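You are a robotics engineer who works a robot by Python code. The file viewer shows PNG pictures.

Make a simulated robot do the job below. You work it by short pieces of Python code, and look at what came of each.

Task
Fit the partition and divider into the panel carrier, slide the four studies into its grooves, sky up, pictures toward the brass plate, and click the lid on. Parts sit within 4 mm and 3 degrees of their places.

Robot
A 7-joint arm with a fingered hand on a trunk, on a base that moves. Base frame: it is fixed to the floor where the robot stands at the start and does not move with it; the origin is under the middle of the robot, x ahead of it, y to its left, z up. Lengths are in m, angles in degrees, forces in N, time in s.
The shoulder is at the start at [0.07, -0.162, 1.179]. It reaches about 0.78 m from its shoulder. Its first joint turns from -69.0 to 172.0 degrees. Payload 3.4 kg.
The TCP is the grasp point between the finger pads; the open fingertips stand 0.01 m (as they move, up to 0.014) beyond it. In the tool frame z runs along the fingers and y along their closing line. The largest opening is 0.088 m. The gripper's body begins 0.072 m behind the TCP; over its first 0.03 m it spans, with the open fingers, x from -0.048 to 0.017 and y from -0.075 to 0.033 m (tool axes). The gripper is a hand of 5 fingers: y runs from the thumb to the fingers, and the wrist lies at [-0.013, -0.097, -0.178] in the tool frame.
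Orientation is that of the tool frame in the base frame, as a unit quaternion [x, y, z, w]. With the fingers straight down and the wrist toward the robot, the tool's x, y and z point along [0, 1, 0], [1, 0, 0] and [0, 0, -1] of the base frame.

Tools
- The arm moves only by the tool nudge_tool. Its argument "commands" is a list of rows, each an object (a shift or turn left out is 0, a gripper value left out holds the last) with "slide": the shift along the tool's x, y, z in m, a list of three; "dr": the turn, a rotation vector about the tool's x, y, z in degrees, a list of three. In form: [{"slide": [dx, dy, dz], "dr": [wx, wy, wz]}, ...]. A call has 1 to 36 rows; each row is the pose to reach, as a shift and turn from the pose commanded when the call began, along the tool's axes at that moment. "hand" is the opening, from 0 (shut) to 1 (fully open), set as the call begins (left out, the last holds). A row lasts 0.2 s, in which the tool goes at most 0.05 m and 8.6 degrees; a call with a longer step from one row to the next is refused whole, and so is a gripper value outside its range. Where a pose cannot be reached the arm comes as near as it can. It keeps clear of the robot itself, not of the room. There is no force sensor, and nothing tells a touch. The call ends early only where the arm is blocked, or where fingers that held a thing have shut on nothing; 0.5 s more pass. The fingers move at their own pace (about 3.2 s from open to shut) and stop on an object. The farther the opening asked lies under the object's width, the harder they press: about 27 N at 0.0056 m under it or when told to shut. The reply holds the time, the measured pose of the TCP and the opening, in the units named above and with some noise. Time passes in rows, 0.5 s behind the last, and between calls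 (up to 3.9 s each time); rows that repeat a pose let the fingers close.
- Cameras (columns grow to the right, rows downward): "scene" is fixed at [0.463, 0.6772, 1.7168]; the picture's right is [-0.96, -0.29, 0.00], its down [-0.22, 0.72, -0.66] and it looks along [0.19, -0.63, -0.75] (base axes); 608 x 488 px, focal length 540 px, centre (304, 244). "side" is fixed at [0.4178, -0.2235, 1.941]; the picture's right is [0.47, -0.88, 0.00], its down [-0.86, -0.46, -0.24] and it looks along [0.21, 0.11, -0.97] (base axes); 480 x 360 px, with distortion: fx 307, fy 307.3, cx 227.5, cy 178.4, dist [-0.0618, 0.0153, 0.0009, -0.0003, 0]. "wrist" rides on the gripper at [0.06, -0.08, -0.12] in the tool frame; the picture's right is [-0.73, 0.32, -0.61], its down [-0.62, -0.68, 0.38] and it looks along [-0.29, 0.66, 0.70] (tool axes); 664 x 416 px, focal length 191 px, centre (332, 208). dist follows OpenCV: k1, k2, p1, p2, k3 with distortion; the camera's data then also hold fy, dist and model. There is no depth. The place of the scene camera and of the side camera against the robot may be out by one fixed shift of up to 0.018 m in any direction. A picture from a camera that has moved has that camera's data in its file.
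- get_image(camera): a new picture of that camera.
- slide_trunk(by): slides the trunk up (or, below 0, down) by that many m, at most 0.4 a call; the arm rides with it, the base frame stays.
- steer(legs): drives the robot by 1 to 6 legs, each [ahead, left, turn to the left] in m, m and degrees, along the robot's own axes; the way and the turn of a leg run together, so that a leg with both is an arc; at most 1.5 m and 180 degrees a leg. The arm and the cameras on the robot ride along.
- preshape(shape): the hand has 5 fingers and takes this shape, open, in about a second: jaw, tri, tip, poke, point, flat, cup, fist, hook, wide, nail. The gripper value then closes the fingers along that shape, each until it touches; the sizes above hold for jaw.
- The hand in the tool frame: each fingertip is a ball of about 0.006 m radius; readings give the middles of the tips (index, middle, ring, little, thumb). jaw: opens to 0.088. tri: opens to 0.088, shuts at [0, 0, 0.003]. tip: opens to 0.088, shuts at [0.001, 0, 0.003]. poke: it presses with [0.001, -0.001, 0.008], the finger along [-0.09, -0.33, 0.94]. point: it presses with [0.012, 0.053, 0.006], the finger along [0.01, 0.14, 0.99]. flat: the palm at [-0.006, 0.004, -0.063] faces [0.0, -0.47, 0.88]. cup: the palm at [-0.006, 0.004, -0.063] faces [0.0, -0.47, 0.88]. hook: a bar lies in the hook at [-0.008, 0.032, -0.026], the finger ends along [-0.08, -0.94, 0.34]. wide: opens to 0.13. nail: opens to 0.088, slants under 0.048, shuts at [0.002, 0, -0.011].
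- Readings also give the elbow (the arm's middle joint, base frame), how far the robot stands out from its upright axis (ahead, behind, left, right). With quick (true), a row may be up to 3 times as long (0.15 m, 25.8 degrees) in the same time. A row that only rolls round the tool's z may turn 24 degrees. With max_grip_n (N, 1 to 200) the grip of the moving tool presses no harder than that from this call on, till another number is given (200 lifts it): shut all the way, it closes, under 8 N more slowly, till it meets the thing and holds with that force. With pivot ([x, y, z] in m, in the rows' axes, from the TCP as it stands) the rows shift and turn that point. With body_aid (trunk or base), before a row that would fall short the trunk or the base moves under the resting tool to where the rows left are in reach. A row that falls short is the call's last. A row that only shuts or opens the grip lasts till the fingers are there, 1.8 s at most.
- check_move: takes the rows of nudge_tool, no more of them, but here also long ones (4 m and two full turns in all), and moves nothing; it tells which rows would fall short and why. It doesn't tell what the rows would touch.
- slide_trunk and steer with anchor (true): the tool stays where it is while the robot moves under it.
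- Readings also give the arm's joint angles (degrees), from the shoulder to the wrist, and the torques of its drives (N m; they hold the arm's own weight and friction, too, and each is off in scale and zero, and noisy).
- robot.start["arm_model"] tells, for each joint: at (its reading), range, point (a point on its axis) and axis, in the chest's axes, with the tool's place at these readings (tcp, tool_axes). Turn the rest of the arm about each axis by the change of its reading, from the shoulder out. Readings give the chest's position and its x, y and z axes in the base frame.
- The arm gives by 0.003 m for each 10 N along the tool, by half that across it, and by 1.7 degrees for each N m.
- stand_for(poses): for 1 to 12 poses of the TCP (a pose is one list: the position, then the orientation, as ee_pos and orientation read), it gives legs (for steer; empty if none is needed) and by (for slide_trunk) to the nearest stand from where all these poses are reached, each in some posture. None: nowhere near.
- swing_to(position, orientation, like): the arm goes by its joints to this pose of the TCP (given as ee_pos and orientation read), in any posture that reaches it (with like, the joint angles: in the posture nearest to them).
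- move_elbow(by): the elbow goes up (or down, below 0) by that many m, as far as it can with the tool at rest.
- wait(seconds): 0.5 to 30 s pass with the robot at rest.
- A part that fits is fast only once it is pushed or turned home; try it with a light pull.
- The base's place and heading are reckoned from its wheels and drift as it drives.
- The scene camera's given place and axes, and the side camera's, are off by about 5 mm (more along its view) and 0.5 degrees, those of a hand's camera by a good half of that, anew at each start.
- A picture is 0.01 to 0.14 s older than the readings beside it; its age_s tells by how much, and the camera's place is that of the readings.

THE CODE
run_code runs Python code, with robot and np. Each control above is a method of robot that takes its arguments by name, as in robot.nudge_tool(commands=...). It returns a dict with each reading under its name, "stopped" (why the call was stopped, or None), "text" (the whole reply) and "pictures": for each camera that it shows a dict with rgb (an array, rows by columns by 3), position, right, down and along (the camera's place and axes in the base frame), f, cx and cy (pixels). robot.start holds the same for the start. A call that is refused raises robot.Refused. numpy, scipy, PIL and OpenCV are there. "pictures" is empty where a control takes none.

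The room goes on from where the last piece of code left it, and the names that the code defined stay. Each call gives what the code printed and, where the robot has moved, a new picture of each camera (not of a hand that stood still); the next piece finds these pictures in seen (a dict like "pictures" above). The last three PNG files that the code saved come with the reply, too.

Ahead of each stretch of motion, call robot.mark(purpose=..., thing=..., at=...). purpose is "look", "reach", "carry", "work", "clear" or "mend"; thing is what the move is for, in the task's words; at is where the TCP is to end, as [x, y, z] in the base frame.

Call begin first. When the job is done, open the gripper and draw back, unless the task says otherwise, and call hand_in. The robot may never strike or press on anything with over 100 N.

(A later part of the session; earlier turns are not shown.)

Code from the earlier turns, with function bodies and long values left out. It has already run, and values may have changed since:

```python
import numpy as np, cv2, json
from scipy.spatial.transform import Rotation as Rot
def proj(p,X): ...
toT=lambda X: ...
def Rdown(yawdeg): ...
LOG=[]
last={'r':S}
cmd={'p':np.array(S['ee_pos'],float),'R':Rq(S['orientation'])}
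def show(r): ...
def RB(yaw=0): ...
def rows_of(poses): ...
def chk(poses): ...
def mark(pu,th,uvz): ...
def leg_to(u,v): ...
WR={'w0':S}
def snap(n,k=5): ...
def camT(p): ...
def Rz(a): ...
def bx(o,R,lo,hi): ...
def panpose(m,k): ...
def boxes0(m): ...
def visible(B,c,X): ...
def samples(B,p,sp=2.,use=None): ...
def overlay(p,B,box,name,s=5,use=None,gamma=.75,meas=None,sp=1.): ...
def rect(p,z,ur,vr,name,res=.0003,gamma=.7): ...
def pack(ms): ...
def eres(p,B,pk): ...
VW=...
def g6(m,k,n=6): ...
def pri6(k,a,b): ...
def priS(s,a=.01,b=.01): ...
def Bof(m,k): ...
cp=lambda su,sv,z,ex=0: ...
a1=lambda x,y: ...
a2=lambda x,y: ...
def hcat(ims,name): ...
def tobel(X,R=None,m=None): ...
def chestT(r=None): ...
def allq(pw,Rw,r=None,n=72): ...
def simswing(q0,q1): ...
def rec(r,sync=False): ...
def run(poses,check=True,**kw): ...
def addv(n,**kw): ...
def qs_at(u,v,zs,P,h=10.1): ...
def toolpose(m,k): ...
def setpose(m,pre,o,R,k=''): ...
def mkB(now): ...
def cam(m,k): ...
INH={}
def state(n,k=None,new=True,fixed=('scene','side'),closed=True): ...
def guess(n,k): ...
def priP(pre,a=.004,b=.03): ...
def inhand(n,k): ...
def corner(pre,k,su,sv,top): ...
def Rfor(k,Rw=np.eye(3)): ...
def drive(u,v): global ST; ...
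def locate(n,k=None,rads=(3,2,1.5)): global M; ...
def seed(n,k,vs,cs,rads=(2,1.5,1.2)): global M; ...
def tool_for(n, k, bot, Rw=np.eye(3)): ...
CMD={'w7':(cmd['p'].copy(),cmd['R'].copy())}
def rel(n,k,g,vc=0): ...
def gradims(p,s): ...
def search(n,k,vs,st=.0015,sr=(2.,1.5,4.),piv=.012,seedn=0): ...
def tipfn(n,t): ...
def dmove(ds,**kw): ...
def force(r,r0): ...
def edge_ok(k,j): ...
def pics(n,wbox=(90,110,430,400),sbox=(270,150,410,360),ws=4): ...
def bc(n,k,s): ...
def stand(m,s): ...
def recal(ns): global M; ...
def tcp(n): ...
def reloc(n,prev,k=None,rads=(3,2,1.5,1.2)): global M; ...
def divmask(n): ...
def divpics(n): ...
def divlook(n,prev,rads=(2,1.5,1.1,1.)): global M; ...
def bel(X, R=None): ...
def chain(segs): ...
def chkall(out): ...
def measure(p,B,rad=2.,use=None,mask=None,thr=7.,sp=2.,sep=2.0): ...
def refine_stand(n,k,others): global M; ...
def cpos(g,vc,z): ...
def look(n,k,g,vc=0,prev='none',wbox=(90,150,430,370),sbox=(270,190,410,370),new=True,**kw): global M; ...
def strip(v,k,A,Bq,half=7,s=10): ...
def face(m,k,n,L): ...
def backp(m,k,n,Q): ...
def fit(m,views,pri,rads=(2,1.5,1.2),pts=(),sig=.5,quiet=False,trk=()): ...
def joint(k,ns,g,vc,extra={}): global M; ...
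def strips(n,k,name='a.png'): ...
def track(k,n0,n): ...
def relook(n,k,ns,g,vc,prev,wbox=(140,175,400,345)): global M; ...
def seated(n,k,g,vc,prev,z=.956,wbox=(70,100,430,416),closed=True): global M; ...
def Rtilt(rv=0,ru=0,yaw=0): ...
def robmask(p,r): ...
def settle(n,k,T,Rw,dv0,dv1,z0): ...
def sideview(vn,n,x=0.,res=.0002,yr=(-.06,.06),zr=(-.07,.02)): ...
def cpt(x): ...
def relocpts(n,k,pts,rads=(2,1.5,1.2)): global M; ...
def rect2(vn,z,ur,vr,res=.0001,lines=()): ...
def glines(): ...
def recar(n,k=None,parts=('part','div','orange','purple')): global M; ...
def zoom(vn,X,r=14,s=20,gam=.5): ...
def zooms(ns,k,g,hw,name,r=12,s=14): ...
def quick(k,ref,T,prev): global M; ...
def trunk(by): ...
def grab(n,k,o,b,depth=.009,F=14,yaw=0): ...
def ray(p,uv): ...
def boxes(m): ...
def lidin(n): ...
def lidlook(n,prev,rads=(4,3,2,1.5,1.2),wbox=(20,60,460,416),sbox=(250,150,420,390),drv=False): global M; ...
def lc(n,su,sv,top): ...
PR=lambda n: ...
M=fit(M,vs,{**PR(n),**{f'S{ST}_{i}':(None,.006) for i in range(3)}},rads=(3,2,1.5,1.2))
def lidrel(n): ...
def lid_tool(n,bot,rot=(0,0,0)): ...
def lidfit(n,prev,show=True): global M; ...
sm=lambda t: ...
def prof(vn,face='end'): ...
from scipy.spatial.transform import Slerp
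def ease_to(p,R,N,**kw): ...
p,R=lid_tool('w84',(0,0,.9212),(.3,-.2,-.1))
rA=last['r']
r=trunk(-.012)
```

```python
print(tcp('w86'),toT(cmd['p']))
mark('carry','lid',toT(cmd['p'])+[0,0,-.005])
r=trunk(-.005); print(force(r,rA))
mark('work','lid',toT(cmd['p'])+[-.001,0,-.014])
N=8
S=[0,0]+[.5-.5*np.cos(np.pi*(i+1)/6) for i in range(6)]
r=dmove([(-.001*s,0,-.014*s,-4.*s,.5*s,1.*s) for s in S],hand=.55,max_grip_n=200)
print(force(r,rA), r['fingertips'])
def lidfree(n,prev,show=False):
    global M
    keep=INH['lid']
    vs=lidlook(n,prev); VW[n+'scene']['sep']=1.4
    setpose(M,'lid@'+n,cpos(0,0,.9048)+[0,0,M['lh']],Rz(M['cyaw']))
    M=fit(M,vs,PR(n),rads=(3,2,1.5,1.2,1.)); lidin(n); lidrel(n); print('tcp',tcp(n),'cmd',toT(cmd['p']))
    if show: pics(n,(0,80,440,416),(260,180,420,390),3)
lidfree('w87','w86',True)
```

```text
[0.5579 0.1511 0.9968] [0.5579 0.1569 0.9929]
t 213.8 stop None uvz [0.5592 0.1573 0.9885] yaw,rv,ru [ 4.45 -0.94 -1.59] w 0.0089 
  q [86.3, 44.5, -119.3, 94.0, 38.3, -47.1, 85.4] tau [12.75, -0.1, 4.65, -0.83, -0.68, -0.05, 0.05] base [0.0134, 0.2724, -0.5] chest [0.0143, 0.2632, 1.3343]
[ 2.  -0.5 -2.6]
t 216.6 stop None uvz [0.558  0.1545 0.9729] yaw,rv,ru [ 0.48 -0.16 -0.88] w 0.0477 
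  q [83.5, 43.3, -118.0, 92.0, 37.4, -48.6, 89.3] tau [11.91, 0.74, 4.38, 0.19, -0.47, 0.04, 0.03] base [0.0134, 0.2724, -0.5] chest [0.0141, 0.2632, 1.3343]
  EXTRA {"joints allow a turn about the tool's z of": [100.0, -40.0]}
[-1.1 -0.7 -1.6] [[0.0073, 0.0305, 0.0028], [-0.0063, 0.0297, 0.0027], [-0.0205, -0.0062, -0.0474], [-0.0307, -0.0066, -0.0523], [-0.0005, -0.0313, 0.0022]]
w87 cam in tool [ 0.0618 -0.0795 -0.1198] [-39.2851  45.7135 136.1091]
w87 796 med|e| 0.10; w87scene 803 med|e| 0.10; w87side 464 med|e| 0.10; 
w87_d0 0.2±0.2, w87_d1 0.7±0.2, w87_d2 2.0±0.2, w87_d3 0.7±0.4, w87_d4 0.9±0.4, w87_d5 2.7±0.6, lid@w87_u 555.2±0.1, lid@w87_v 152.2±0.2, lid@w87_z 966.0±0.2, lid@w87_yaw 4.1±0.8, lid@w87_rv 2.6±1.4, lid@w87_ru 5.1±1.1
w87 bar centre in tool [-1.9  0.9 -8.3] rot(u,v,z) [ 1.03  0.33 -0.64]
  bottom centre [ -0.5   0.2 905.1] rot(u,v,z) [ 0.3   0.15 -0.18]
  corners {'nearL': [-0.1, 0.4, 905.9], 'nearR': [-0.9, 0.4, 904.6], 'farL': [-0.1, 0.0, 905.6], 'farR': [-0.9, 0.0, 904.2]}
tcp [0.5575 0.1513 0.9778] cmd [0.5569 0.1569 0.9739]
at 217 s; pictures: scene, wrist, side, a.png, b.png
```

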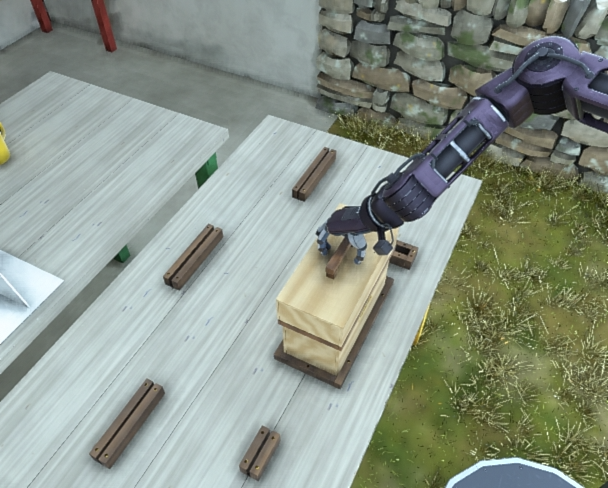

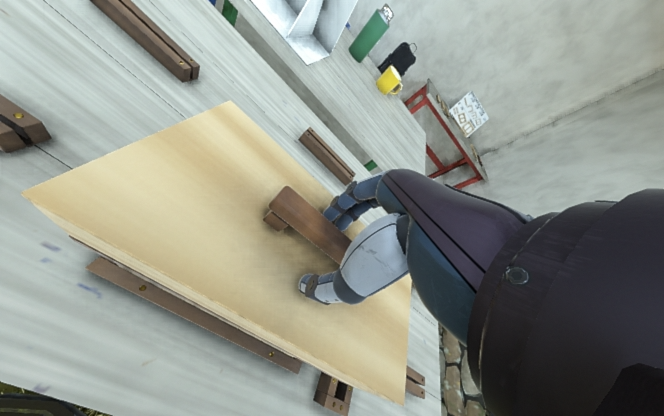

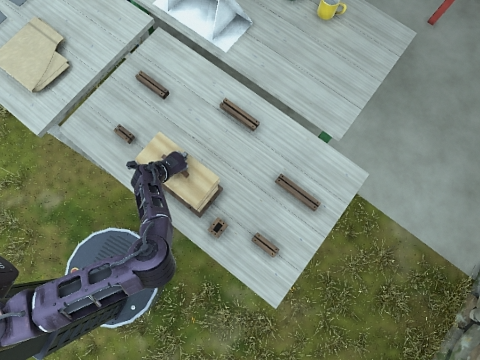

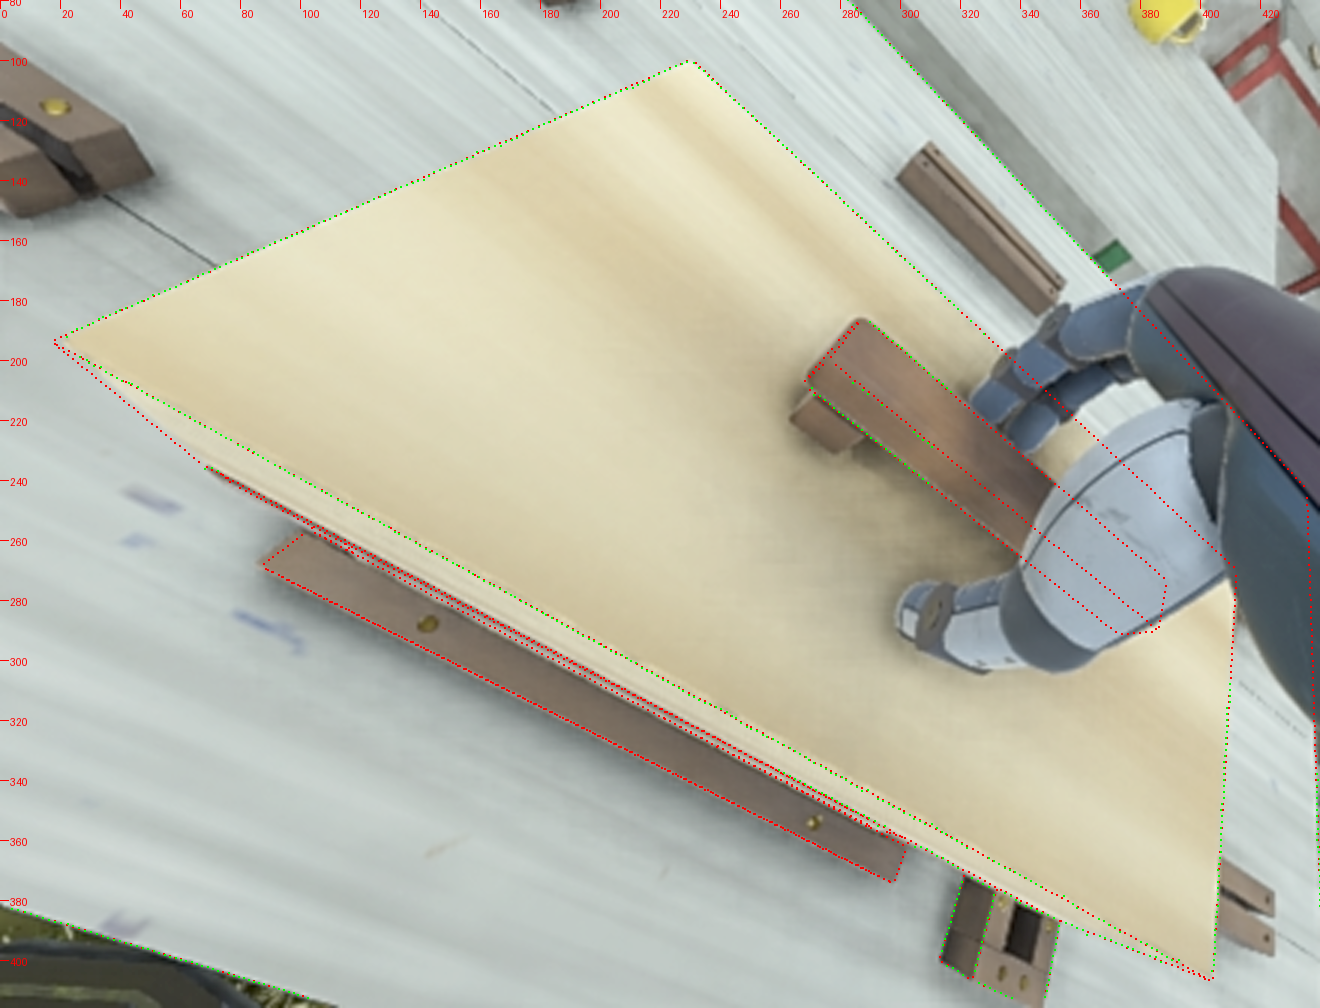

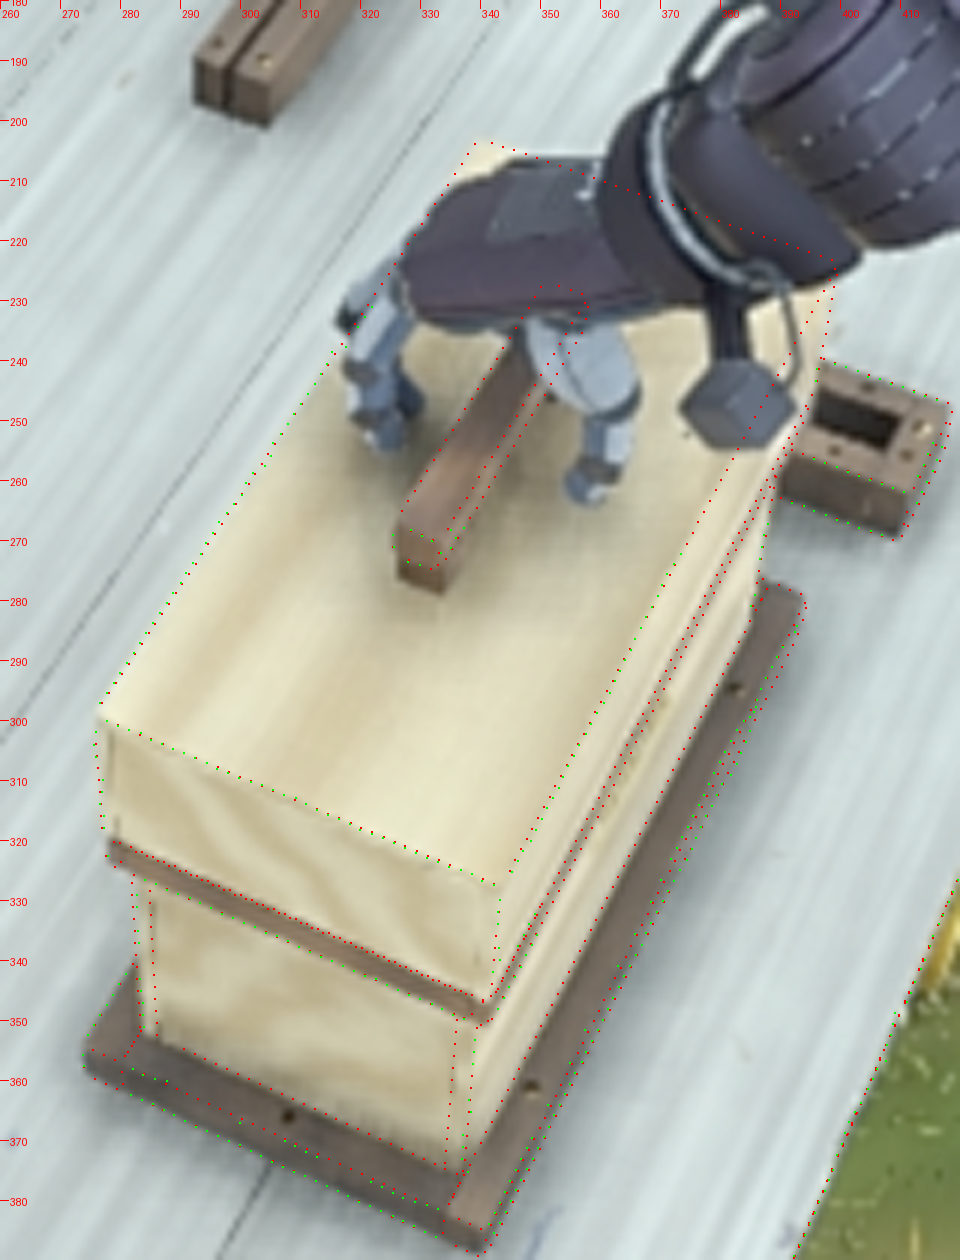

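```python
rB=last['r']; pB=cmd['p'].copy()
mark('work','lid',toT(cmd['p'])+[0,0,-.016])
r=dmove([(0,0,-.002*(i+1)) for i in range(8)])
print(force(r,rB), r['fingertips'], 'lag',toT(np.array(r['ee_pos'])-cmd['p'])*1e3)
lidfree('w88','w87',False)
```

```text
t 218.5 stop None uvz [0.5566 0.1587 0.9669] yaw,rv,ru [ 0.48 -0.21 -0.47] w 0.0486 
  q [82.2, 42.6, -117.5, 90.3, 37.3, -47.6, 89.1] tau [2.38, -0.17, -1.31, 0.32, 0.67, 0.01, -0.03] base [0.0134, 0.2724, -0.5] chest [0.0109, 0.2643, 1.3352]
  EXTRA {"joints allow a turn about the tool's z of": [100.0, -40.0]}
[  2.5   1.2 -21.2] [[0.0077, 0.0293, 0.0031], [-0.0063, 0.0297, 0.0027], [-0.0205, -0.0062, -0.0474], [-0.0307, -0.0066, -0.0523], [-0.0012, -0.0306, 0.0022]] lag [-0.3178  1.8026  9.0388]
w88 cam in tool [ 0.0586 -0.0783 -0.1216] [-39.4446  45.6326 135.9889]
w88 822 med|e| 0.10; w88scene 808 med|e| 0.10; w88side 466 med|e| 0.10; 
w88_d0 -0.3±0.2, w88_d1 0.6±0.2, w88_d2 0.4±0.2, w88_d3 1.5±0.3, w88_d4 2.0±0.4, w88_d5 2.2±0.6, lid@w88_u 554.8±0.1, lid@w88_v 152.3±0.2, lid@w88_z 964.6±0.2, lid@w88_yaw 4.7±0.8, lid@w88_rv 1.1±1.2, lid@w88_ru 3.7±1.0
w88 bar centre in tool [ -2.5   1.4 -12.6] rot(u,v,z) [ 0.65  0.21 -0.62]
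  bottom centre [ -0.7   0.3 903.7] rot(u,v,z) [ 0.21  0.06 -0.14]
  corners {'nearL': [-0.4, 0.4, 904.2], 'nearR': [-1.1, 0.4, 903.3], 'farL': [-0.4, 0.1, 904.1], 'farR': [-1.1, 0.1, 903.1]}
tcp [0.5566 0.152  0.9721] cmd [0.5569 0.1569 0.9579]
at 219 s; pictures: scene, wrist, side
```

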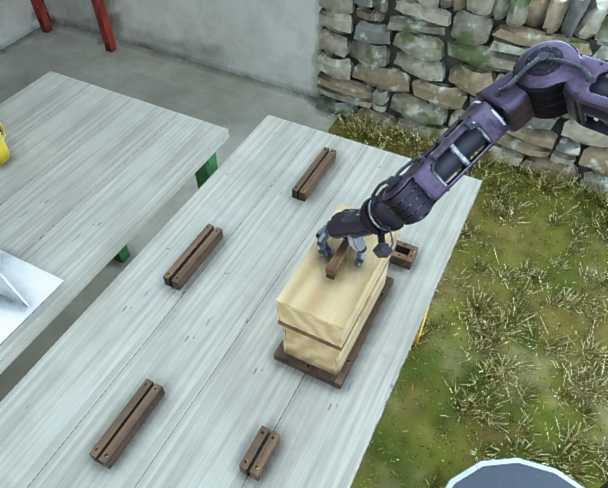

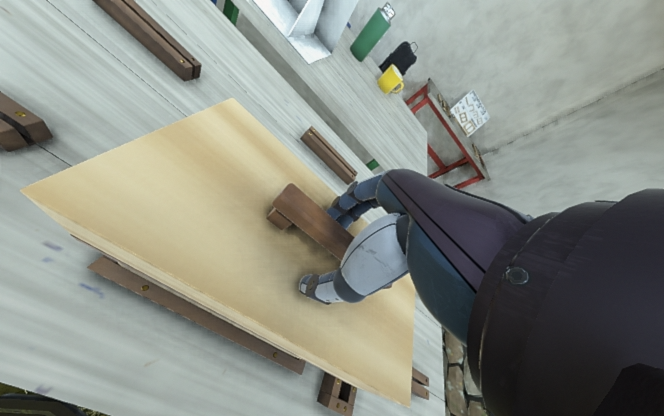

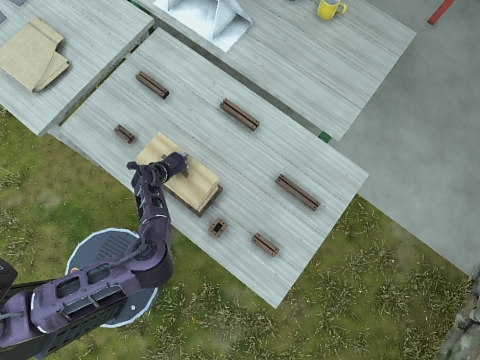

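```python
mark('work','lid',toT(cmd['p'])+[0,0,-.008])
r=dmove([(0,0,-.002*(i+1)) for i in range(4)])
print(force(r,rB), r['fingertips'], 'lag',toT(np.array(r['ee_pos'])-cmd['p'])*1e3)
lidfree('w89','w88',False)
```

```text
t 219.8 stop None uvz [0.5567 0.1597 0.9678] yaw,rv,ru [ 0.48 -0.19 -0.31] w 0.0464 
  q [81.9, 42.3, -117.3, 89.4, 37.8, -47.0, 88.7] tau [-3.82, 0.3, -4.53, 0.66, 1.16, -0.07, -0.26] base [0.0134, 0.2724, -0.5] chest [0.0078, 0.2658, 1.3344]
  EXTRA {"joints allow a turn about the tool's z of": [100.0, -40.0]}
[  3.6   1.3 -33.5] [[0.007, 0.0311, 0.002], [-0.0088, 0.0242, 0.0021], [-0.0203, -0.0067, -0.0489], [-0.0297, -0.0073, -0.0536], [-0.001, -0.0312, 0.0023]] lag [-0.2015  2.8401 17.9388]
w89 cam in tool [ 0.0569 -0.08   -0.1195] [-39.365   45.4605 136.0854]
w89 645 med|e| 0.11; w89scene 840 med|e| 0.10; w89side 467 med|e| 0.10; 
w89_d0 -0.3±0.1, w89_d1 0.8±0.3, w89_d2 -0.3±0.1, w89_d3 1.1±0.4, w89_d4 -4.4±0.3, w89_d5 4.1±0.7, lid@w89_u 555.4±0.1, lid@w89_v 151.9±0.2, lid@w89_z 963.9±0.2, lid@w89_yaw 16.5±1.2, lid@w89_rv -21.8±2.4, lid@w89_ru 1.4±1.3
w89 bar centre in tool [ -2.4   2.4 -13.6] rot(u,v,z) [ 0.33 -0.9  -0.  ]
  bottom centre [  1.2  -0.3 903. ] rot(u,v,z) [ 0.06 -1.25  0.53]
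  corners {'nearL': [0.0, -0.9, 901.8], 'nearR': [2.5, -0.9, 901.5], 'farL': [-0.0, 0.3, 904.5], 'farR': [2.4, 0.3, 904.3]}
tcp [0.5556 0.1516 0.9704] cmd [0.5569 0.1569 0.9499]
at 220 s; pictures: scene, wrist, side
```

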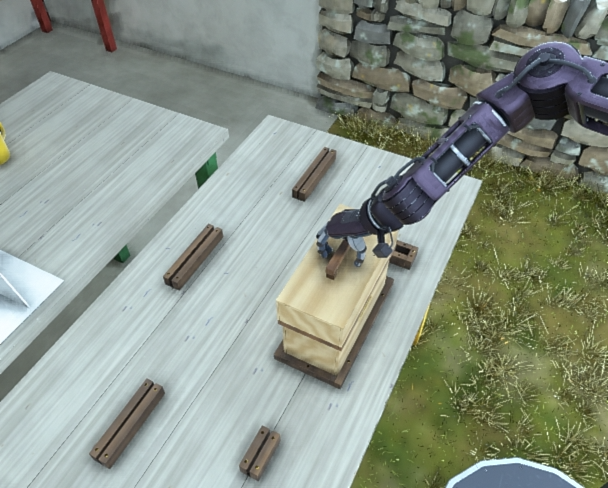

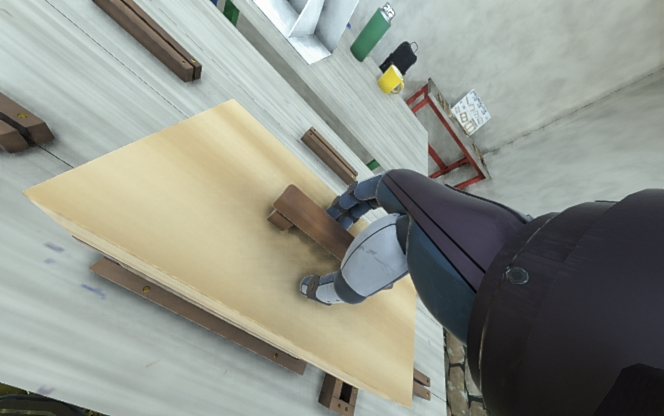

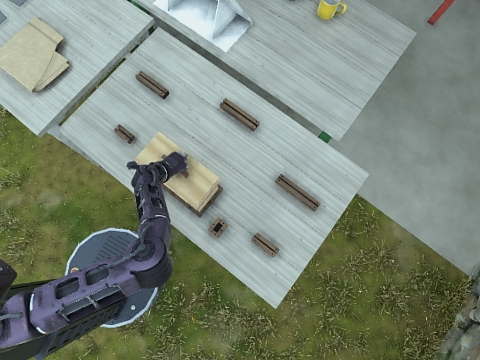

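```python
from PIL import Image
def crop(n,box=(268,285,365,390),s=5):
    im=VW[n+'scene']['p']['rgb'][box[1]:box[3],box[0]:box[2]]
    return cv2.resize(im,None,fx=s,fy=s,interpolation=cv2.INTER_CUBIC)
Image.fromarray(np.vstack([np.hstack([crop('w74'),crop('w87')]),np.hstack([crop('w88'),crop('w89')])]).astype(np.uint8)).save('a.png')
def shift(a,b,box):
    A=cv2.cvtColor(VW[a+'scene']['p']['rgb'].astype(np.uint8),cv2.COLOR_RGB2GRAY).astype(np.float32); B=cv2.cvtColor(VW[b+'scene']['p']['rgb'].astype(np.uint8),cv2.COLOR_RGB2GRAY).astype(np.float32)
    from scipy.ndimage import map_coordinates
    from scipy.optimize import least_squares
    yy,xx=np.mgrid[box[1]:box[3],box[0]:box[2]]
    A3=VW[a+'scene']['p']['rgb'].astype(float); B3=VW[b+'scene']['p']['rgb'].astype(float)
    def f(x): return np.concatenate([(map_coordinates(B3[...,c],[yy+x[1],xx+x[0]],order=3)*x[2]+x[3]-A3[yy,xx,c]).ravel() for c in (0,2)])
    return least_squares(f,[0.01,0.01,1,0],loss='soft_l1',f_scale=4).x[:2].round(2)
for b in('w73','w74','w88','w89'):
    print(b,'lid corner',shift('w87',b,(270,280,295,305)),'lid near corner',shift('w87',b,(330,315,350,335)),'handle',shift('w87',b,(322,268,338,284)),'ledge',shift('w87',b,(270,315,345,355)),'base',shift('w87',b,(270,350,345,390)))
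pc=cam(M,'w87scene'); print(proj(pc,np.array([[.555,.28,.965],[.555,.28,.964]])))
```

```text
w73 lid corner [0.27 0.94] lid near corner [0.77 0.61] handle [0.36 0.62] ledge [0.01 0.19] base [-0.01  0.02]
w74 lid corner [0.19 0.73] lid near corner [0.71 0.48] handle [0.35 0.61] ledge [0.01 0.16] base [-0.01  0.01]
w88 lid corner [0.01 0.38] lid near corner [-0.05  0.56] handle [0.1  0.61] ledge [-0.08  0.29] base [-0.01  0.03]
w89 lid corner [0.01 0.39] lid near corner [-0.05  0.57] handle [0.09 0.65] ledge [-0.06  0.31] base [-0.01  0.03]
[[309.929  311.6784]
 [309.9254 312.015 ]]
at 220 s; pictures: a.png
```

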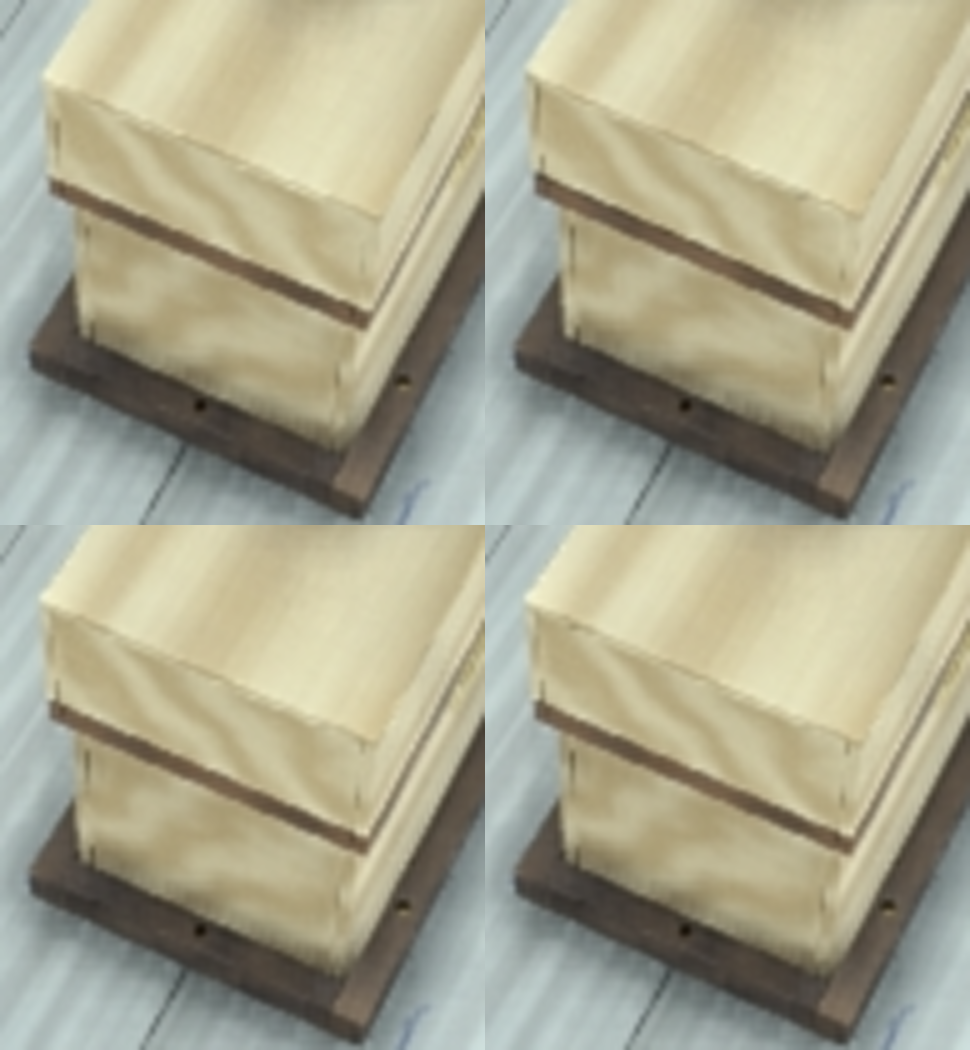

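```python
tz=.9875-toT(cmd['p'])[2]
mark('reach','lid',toT(cmd['p'])+[0,0,tz])
S=[.5-.5*np.cos(np.pi*(i+1)/6) for i in range(6)]
r=dmove([(0,0,tz*s) for s in S])
print(force(r,rB), r['fingertips'], 'lag',toT(np.array(r['ee_pos'])-cmd['p'])*1e3)
lidfree('w90','w87',False)
def sh(b,a='w87'): print(b,'lid corner',shift(a,b,(270,280,295,305)),'lid near corner',shift(a,b,(330,315,350,335)),'handle',shift(a,b,(322,268,338,284)),'body',shift(a,b,(278,335,295,352)),shift(a,b,(325,356,345,372)),'base',shift(a,b,(270,350,345,390)))
sh('w89'); sh('w90')
```

```text
t 221.5 stop None uvz [0.5572 0.1564 0.987 ] yaw,rv,ru [ 0.48 -0.16 -0.88] w 0.0482 
  q [84.4, 44.6, -116.3, 94.0, 38.9, -50.5, 87.3] tau [12.68, 0.18, 4.31, -0.23, -0.33, 0.13, -0.02] base [0.0134, 0.2724, -0.5] chest [0.0149, 0.2642, 1.3329]
  EXTRA {"joints allow a turn about the tool's z of": [100.0, -30.0]}
[0.3 0.3 0.2] [[0.0071, 0.03, 0.0033], [-0.0069, 0.0298, 0.0025], [-0.021, -0.0054, -0.0468], [-0.0305, -0.007, -0.0524], [-0.0003, -0.0308, 0.0032]] lag [ 0.3081 -0.523  -0.5   ]
w90 cam in tool [ 0.0586 -0.0786 -0.1202] [-39.2351  45.7906 136.0473]
w90 809 med|e| 0.10; w90scene 840 med|e| 0.10; w90side 464 med|e| 0.10; 
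w90_d0 -0.9±0.2, w90_d1 1.2±0.2, w90_d2 1.0±0.2, w90_d3 0.5±0.3, w90_d4 1.5±0.4, w90_d5 1.7±0.5, lid@w90_u 554.9±0.1, lid@w90_v 152.3±0.1, lid@w90_z 964.7±0.2, lid@w90_yaw 4.2±0.7, lid@w90_rv 0.7±1.2, lid@w90_ru 3.3±1.1
w90 bar centre in tool [-0.8  1.6  6.6] rot(u,v,z) [ 0.92  0.23 -0.65]
  bottom centre [ -0.6   0.2 903.7] rot(u,v,z) [ 0.19  0.04 -0.17]
  corners {'nearL': [-0.2, 0.4, 904.2], 'nearR': [-1.0, 0.4, 903.3], 'farL': [-0.2, 0.1, 904.1], 'farR': [-1.0, 0.1, 903.2]}
tcp [0.5565 0.1506 0.9914] cmd [0.5569 0.1569 0.9875]
w89 lid corner [0.01 0.39] lid near corner [-0.05  0.57] handle [0.09 0.65] body [ 0.04 -0.04] [-0.06  0.1 ] base [-0.01  0.03]
w90 lid corner [-0.    0.45] lid near corner [0.04 0.44] handle [0.1  0.61] body [ 0.01 -0.01] [-0.01  0.03] base [0.   0.01]
at 222 s; pictures: scene, wrist, side
```

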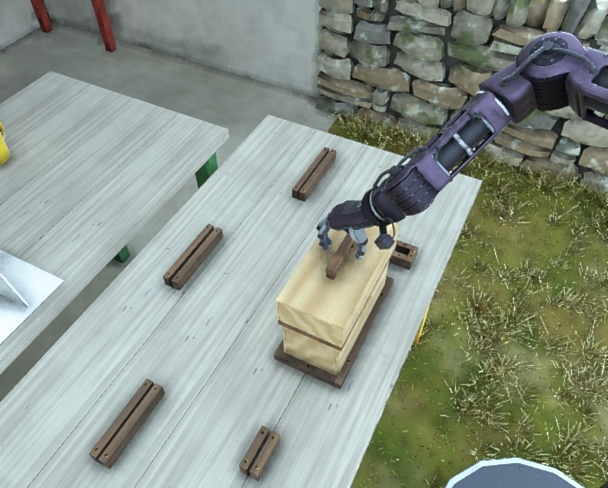

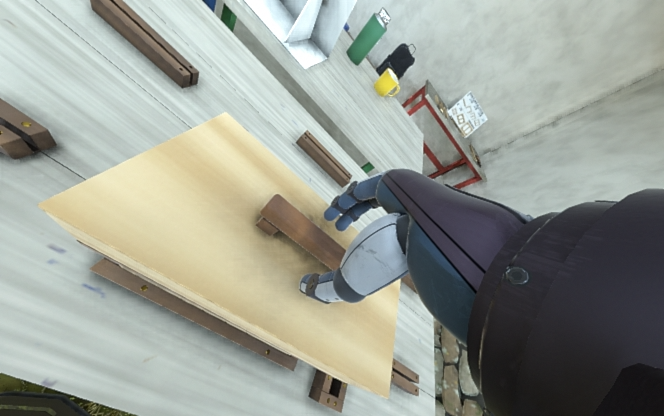

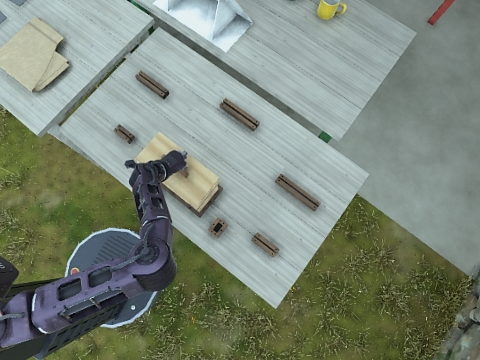

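```python
for n in('w72','w73','w74','w75','w76','w86','w87','w88','w90'):
    print(n,WR[n]['t'],'F',force(WR[n],rB),'cmd',toT(CMD[n][0]).round(4),'ee',toT(WR[n]['ee_pos']).round(4),'tcp',tcp(n).round(4)); lidrel(n)
for n in('w73','w74','w75'): sh(n)
print([ (r['t'],force(r,rB)) for r in LOG[-24:]])
```

```text
w72 198.3 F [0.7 0.6 1.9] cmd [0.5575 0.1584 0.9965] ee [0.5584 0.158  0.9958] tcp [0.5578 0.1533 1.0005]
  bottom centre [ -0.3   0.6 911.6] rot(u,v,z) [ 0.14  0.01 -0.03]
  corners {'nearL': [-0.2, 0.6, 912.0], 'nearR': [-0.4, 0.6, 911.3], 'farL': [-0.2, 0.5, 911.9], 'farR': [-0.4, 0.5, 911.3]}
w73 199.7 F [ -0.9   4.5 -10.9] cmd [0.5575 0.1584 0.982 ] ee [0.5596 0.1572 0.9878] tcp [0.5587 0.1514 0.9924]
  bottom centre [ -0.5   0.8 904.8] rot(u,v,z) [ 0.15 -0.09  0.45]
  corners {'nearL': [-1.6, 0.3, 905.0], 'nearR': [0.5, 0.3, 904.3], 'farL': [-1.6, 1.3, 905.2], 'farR': [0.5, 1.3, 904.5]}
w74 200.6 F [  1.1   0.4 -14.7] cmd [0.5575 0.1584 0.978 ] ee [0.5586 0.1593 0.9866] tcp [0.5574 0.1535 0.9909]
  bottom centre [ -0.5   0.7 904.8] rot(u,v,z) [ 0.17 -0.18  0.48]
  corners {'nearL': [-1.6, 0.2, 905.0], 'nearR': [0.6, 0.2, 904.2], 'farL': [-1.6, 1.3, 905.4], 'farR': [0.6, 1.3, 904.6]}
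w75 201.8 F [-1.8 -0.5  5.1] cmd [0.5575 0.1584 0.992 ] ee [0.5579 0.1582 0.9896] tcp [0.5578 0.1527 0.9952]
  bottom centre [ -0.8  -0.1 908.1] rot(u,v,z) [ 0.48  0.35 -0.36]
  corners {'nearL': [0.1, 0.3, 909.6], 'nearR': [-1.6, 0.3, 907.3], 'farL': [0.1, -0.5, 908.8], 'farR': [-1.6, -0.5, 906.6]}
w76 202.8 F [-1.2 -0.4  4.5] cmd [0.5575 0.1584 1.014 ] ee [0.5588 0.1583 1.0124] tcp [0.5578 0.1531 1.017 ]
  bottom centre [  0.1   0.8 929.7] rot(u,v,z) [ 0.23 -0.28 -7.73]
  corners {'nearL': [18.5, 8.1, 930.0], 'nearR': [-17.1, 10.5, 928.9], 'farL': [17.3, -9.0, 930.6], 'farR': [-18.3, -6.6, 929.4]}
w86 213.0 F [1.8 0.9 0.3] cmd [0.5579 0.1569 0.9929] ee [0.5582 0.1567 0.991 ] tcp [0.5579 0.1511 0.9968]
  bottom centre [ -0.3  -0.  909.5] rot(u,v,z) [ 0.33 -0.05  0.09]
  corners {'nearL': [-0.5, -0.1, 910.2], 'nearR': [-0.1, -0.1, 908.7], 'farL': [-0.5, 0.1, 910.3], 'farR': [-0.1, 0.1, 908.8]}
w87 216.6 F [0. 0. 0.] cmd [0.5569 0.1569 0.9739] ee [0.558  0.1545 0.9729] tcp [0.5575 0.1513 0.9778]
  bottom centre [ -0.5   0.2 905.1] rot(u,v,z) [ 0.3   0.15 -0.18]
  corners {'nearL': [-0.1, 0.4, 905.9], 'nearR': [-0.9, 0.4, 904.6], 'farL': [-0.1, 0.0, 905.6], 'farR': [-0.9, 0.0, 904.2]}
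w88 218.5 F [  2.5   1.2 -21.2] cmd [0.5569 0.1569 0.9579] ee [0.5566 0.1587 0.9669] tcp [0.5566 0.152  0.9721]
  bottom centre [ -0.7   0.3 903.7] rot(u,v,z) [ 0.21  0.06 -0.14]
  corners {'nearL': [-0.4, 0.4, 904.2], 'nearR': [-1.1, 0.4, 903.3], 'farL': [-0.4, 0.1, 904.1], 'farR': [-1.1, 0.1, 903.1]}
w90 221.5 F [0.3 0.3 0.2] cmd [0.5569 0.1569 0.9875] ee [0.5572 0.1564 0.987 ] tcp [0.5565 0.1506 0.9914]
  bottom centre [ -0.6   0.2 903.7] rot(u,v,z) [ 0.19  0.04 -0.17]
  corners {'nearL': [-0.2, 0.4, 904.2], 'nearR': [-1.0, 0.4, 903.3], 'farL': [-0.2, 0.1, 904.1], 'farR': [-1.0, 0.1, 903.2]}
w73 lid corner [0.27 0.94] lid near corner [0.77 0.61] handle [0.36 0.62] body [ 0.04 -0.03] [-0.06  0.08] base [-0.01  0.02]
w74 lid corner [0.19 0.73] lid near corner [0.71 0.48] handle [0.35 0.61] body [ 0.04 -0.04] [-0.05  0.05] base [-0.01  0.01]
w75 lid corner [ 0.29 -0.99] lid near corner [ 0.01 -1.41] handle [ 0.08 -1.34] body [ 0.01 -0.01] [-0.01  0.01] base [-0.  0.]
[(191.0, array([1.9, 1.5, 0.8])), (193.7, array([1.4, 0.7, 0.8])), (194.3, array([-0.3,  0.2,  3.2])), (196.2, array([0.8, 0.5, 1.6])), (197.3, array([1.2, 0.9, 1. ])), (198.3, array([0.7, 0.6, 1.9])), (199.7, array([ -0.9,   4.5, -10.9])), (200.6, array([  1.1,   0.4, -14.7])), (201.8, array([-1.8, -0.5,  5.1])), (202.8, array([-1.2, -0.4,  4.5])), (206.0, array([-1.4,  0. ,  4. ])), (207.6, array([-0.9, -0. ,  3.4])), (208.9, array([0.4, 0.4, 1.7])), (209.4, array([-0.3,  0.1,  2.8])), (209.9, array([0.4, 0.3, 2.4])), (210.4, array([-0.4,  0.2,  3. ])), (210.9, array([-0.4,  0.1,  3.1])), (212.1, array([1.1, 0.7, 1.6])), (213.0, array([1.8, 0.9, 0.3])), (213.8, array([ 3.1,  0.2, -1. ])), (216.6, array([0., 0., 0.])), (218.5, array([  2.5,   1.2, -21.2])), (219.8, array([  3.6,   1.3, -33.5])), (221.5, array([0.3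, 0.3, 0.2]))]
at 222 s; pictures: none, as the robot has not moved
```

```python
mark('reach','lid',toT(cmd['p'])+[.0012,0,-.0015])
r=dmove([(.0006,0,-.0007),(.0012,0,-.0015),(.0012,0,-.0015)],hand=0,max_grip_n=10)
print(force(r,rB), r['fingertips'], 'lag',toT(np.array(r['ee_pos'])-cmd['p'])*1e3)
lidfree('w91','w90',False); sh('w91','w90')
```

```text
t 224.0 stop None uvz [0.5588 0.1571 0.9858] yaw,rv,ru [ 0.48 -0.16 -0.88] w 0.0109 
  q [84.3, 44.4, -116.3, 93.7, 38.9, -50.3, 87.3] tau [12.04, 0.13, 4.25, 0.33, -0.23, 0.1, -0.01] base [0.0134, 0.2724, -0.5] chest [0.0152, 0.2641, 1.3329]
  EXTRA {"joints allow a turn about the tool's z of": [100.0, -30.0]}
[-1.1  0.3  0.4] [[0.008, 0.0109, 0.0037], [-0.0077, 0.0108, 0.004], [-0.0203, -0.006, -0.0514], [-0.0301, -0.007, -0.0555], [-0.0002, -0.0133, 0.0014]] lag [ 0.6913  0.2729 -0.2   ]
w91 cam in tool [ 0.0569 -0.0797 -0.1205] [-39.2541  45.737  136.077 ]
w91 838 med|e| 0.10; w91scene 840 med|e| 0.10; w91side 463 med|e| 0.10; 
w91_d0 -0.6±0.2, w91_d1 1.9±0.2, w91_d2 1.0±0.2, w91_d3 0.7±0.3, w91_d4 0.5±0.4, w91_d5 2.8±0.5, lid@w91_u 554.9±0.1, lid@w91_v 152.3±0.2, lid@w91_z 964.6±0.2, lid@w91_yaw 4.0±0.7, lid@w91_rv -0.4±1.0, lid@w91_ru 3.0±1.1
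w91 bar centre in tool [-0.7  0.5  5.9] rot(u,v,z) [ 0.89  0.19 -0.69]
  bottom centre [ -0.6   0.2 903.6] rot(u,v,z) [ 0.17 -0.02 -0.18]
  corners {'nearL': [-0.2, 0.4, 904.0], 'nearR': [-1.0, 0.4, 903.2], 'farL': [-0.2, -0.0, 904.0], 'farR': [-1.0, -0.0, 903.3]}
tcp [0.5575 0.1504 0.9905] cmd [0.5581 0.1569 0.986 ]
w91 lid corner [ 0.04 -0.02] lid near corner [-0.06  0.06] handle [ 0.01 -0.  ] body [ 0.   -0.05] [-0.07  0.07] base [-0.02  0.02]
at 224 s; pictures: scene, wrist, side
```

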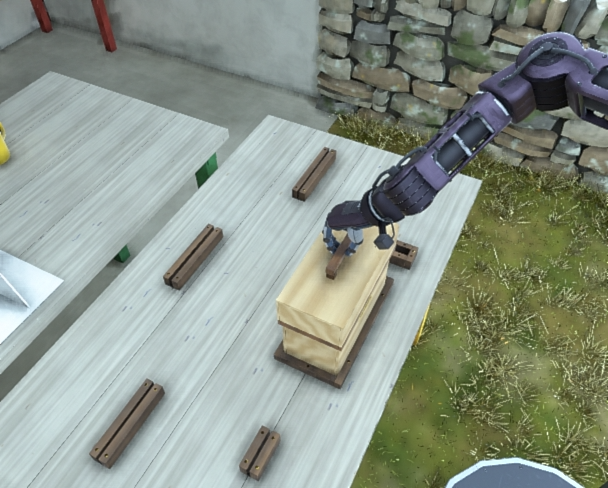

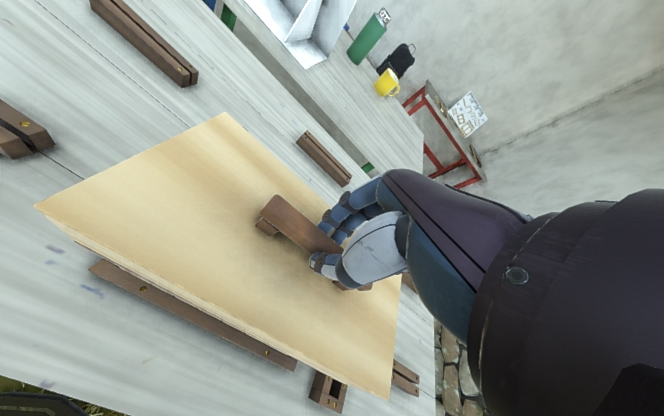

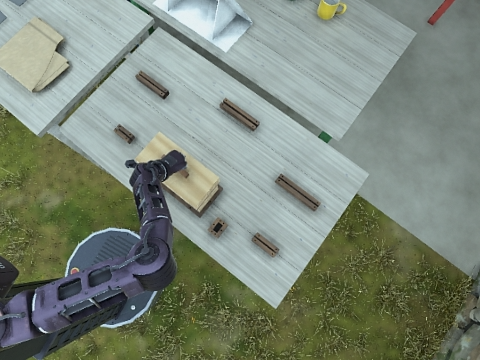

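```python
mark('work','lid',toT(cmd['p'])+[0,0,.005])
r=dmove([(0,0,.0015),(0,0,.0033),(0,0,.005)])
print(force(r,rB), r['fingertips'], 'lag',toT(np.array(r['ee_pos'])-cmd['p'])*1e3)
lidfree('w92','w91',False); sh('w92','w90')
```

```text
t 225.1 stop None uvz [0.5601 0.1558 0.9885] yaw,rv,ru [ 0.64 -0.15 -0.72] w 0.0102 
  q [85.3, 44.3, -117.5, 93.9, 39.2, -49.9, 87.8] tau [16.3, 1.22, 6.45, -0.28, -0.97, -0.1, 0.04] base [0.0134, 0.2725, -0.5] chest [0.0173, 0.2639, 1.335]
  EXTRA {"joints allow a turn about the tool's z of": [100.0, -30.0]}
[-0.8 -1.2  8.9] [[0.008, 0.0109, 0.0037], [-0.0079, 0.0109, 0.005], [-0.0212, -0.0047, -0.0546], [-0.0306, -0.0051, -0.0591], [-0.0004, -0.0129, 0.0031]] lag [ 1.9612 -1.1225 -2.5   ]
w92 cam in tool [ 0.0592 -0.0806 -0.1188] [-39.4026  45.5061 136.1675]
w92 832 med|e| 0.10; w92scene 847 med|e| 0.10; w92side 458 med|e| 0.10; 
w92_d0 -0.3±0.2, w92_d1 1.4±0.2, w92_d2 1.3±0.2, w92_d3 -0.1±0.3, w92_d4 -1.0±0.4, w92_d5 3.0±0.5, lid@w92_u 554.8±0.1, lid@w92_v 152.3±0.2, lid@w92_z 964.6±0.2, lid@w92_yaw 3.7±0.7, lid@w92_rv -0.1±1.0, lid@w92_ru 4.1±1.1
w92 bar centre in tool [-0.6  0.1  7.2] rot(u,v,z) [ 0.96  0.15 -0.75]
  bottom centre [ -0.7   0.2 903.6] rot(u,v,z) [ 0.23 -0.01 -0.2 ]
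  corners {'nearL': [-0.2, 0.5, 904.2], 'nearR': [-1.1, 0.5, 903.1], 'farL': [-0.2, 0.0, 904.2], 'farR': [-1.1, 0.0, 903.1]}
tcp [0.5579 0.1503 0.9919] cmd [0.5581 0.1569 0.991 ]
w92 lid corner [ 0.01 -0.  ] lid near corner [-0.03  0.05] handle [-0.01  0.04] body [-0.03 -0.  ] [-0.01 -0.03] base [-0.01 -0.01]
at 225 s; pictures: scene, wrist, side
```

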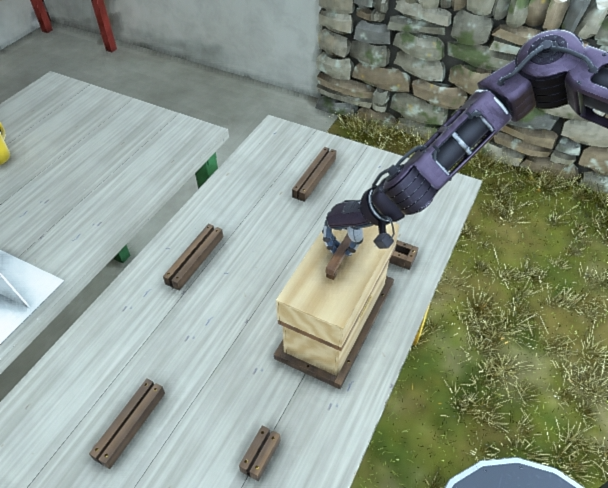

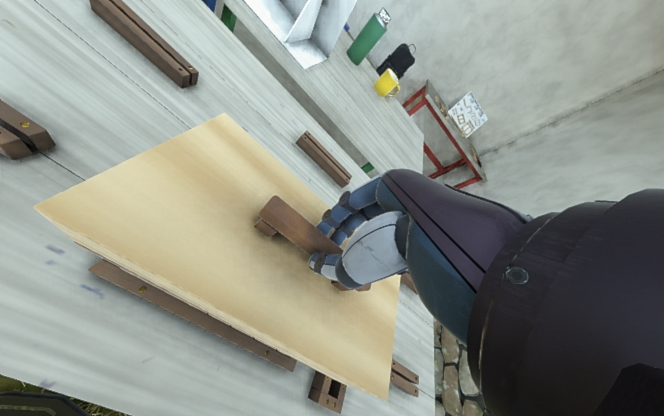

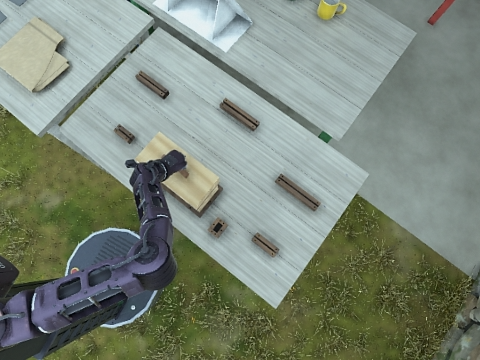

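```python
mark('clear','lid',toT(cmd['p'])+[-.06,0,.12])
ds=[(0,0,-.003)]*4
for i in range(9):
    s=.5-.5*np.cos(np.pi*(i+1)/9)
    ds.append((-.06*max(0,(s-.25)/.75)**1.5,0,-.003+.123*s))
r=dmove(ds,hand=1,max_grip_n=200)
print(force(r,rB))
lidfree('w93','w90',False); sh('w93','w90')
Image.fromarray(cv2.resize(VW['w93scene']['p']['rgb'][190:400,255:425].astype(np.uint8),None,fx=5,fy=5,interpolation=cv2.INTER_CUBIC)).save('a.png')
s0=robot.start['pictures']
Image.fromarray(np.vstack([np.hstack([s0['scene']['rgb'],VW['w93scene']['p']['rgb'].astype(np.uint8)]),cv2.resize(np.hstack([s0['side']['rgb'],VW['w93side']['p']['rgb'].astype(np.uint8)]),(1216,456))])).save('b.png')
```

```text
t 228.2 stop None uvz [0.4985 0.1561 1.1098] yaw,rv,ru [ 0.64 -0.47 -0.69] w 0.0808 
  q [101.9, 54.8, -114.8, 118.8, 49.5, -66.7, 85.5] tau [10.75, -1.0, 4.68, -0.46, -0.38, 0.14, -0.05] base [0.0134, 0.2724, -0.5] chest [0.0136, 0.264, 1.3342]
  EXTRA {"joints allow a turn about the tool's z of": [90.0, -130.0]}
[ 1.7  1.3 -2.6]
w93 cam in tool [ 0.0594 -0.0784 -0.122 ] [-39.4184  45.4551 136.2762]
w93 809 med|e| 0.10; w93scene 928 med|e| 0.10; w93side 472 med|e| 0.10; 
w93_d0 -0.2±0.2, w93_d1 -0.1±0.3, w93_d2 -1.1±0.2, w93_d3 0.4±0.4, w93_d4 -0.3±0.4, w93_d5 3.3±0.3, lid@w93_u 555.1±0.1, lid@w93_v 152.2±0.2, lid@w93_z 964.3±0.3, lid@w93_yaw 4.8±1.2, lid@w93_rv 1.7±2.0, lid@w93_ru 3.5±2.3
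w93 bar centre in tool [  0.9  59.  129.8] rot(u,v,z) [ 0.85  0.5  -0.6 ]
  bottom centre [ -0.5   0.1 903.4] rot(u,v,z) [ 0.2   0.1  -0.14]
  corners {'nearL': [-0.2, 0.2, 904.0], 'nearR': [-0.8, 0.2, 903.0], 'farL': [-0.2, -0.1, 903.7], 'farR': [-0.8, -0.1, 902.8]}
tcp [0.4984 0.1491 1.1139] cmd [0.4981 0.1569 1.111 ]
w93 lid corner [ 0.1 -0. ] lid near corner [0.07 0.06] handle [0.07 0.11] body [-0.02  0.02] [-0.  0.] base [-0.    0.01]
at 230 s; pictures: scene, wrist, side, a.png, b.png
```

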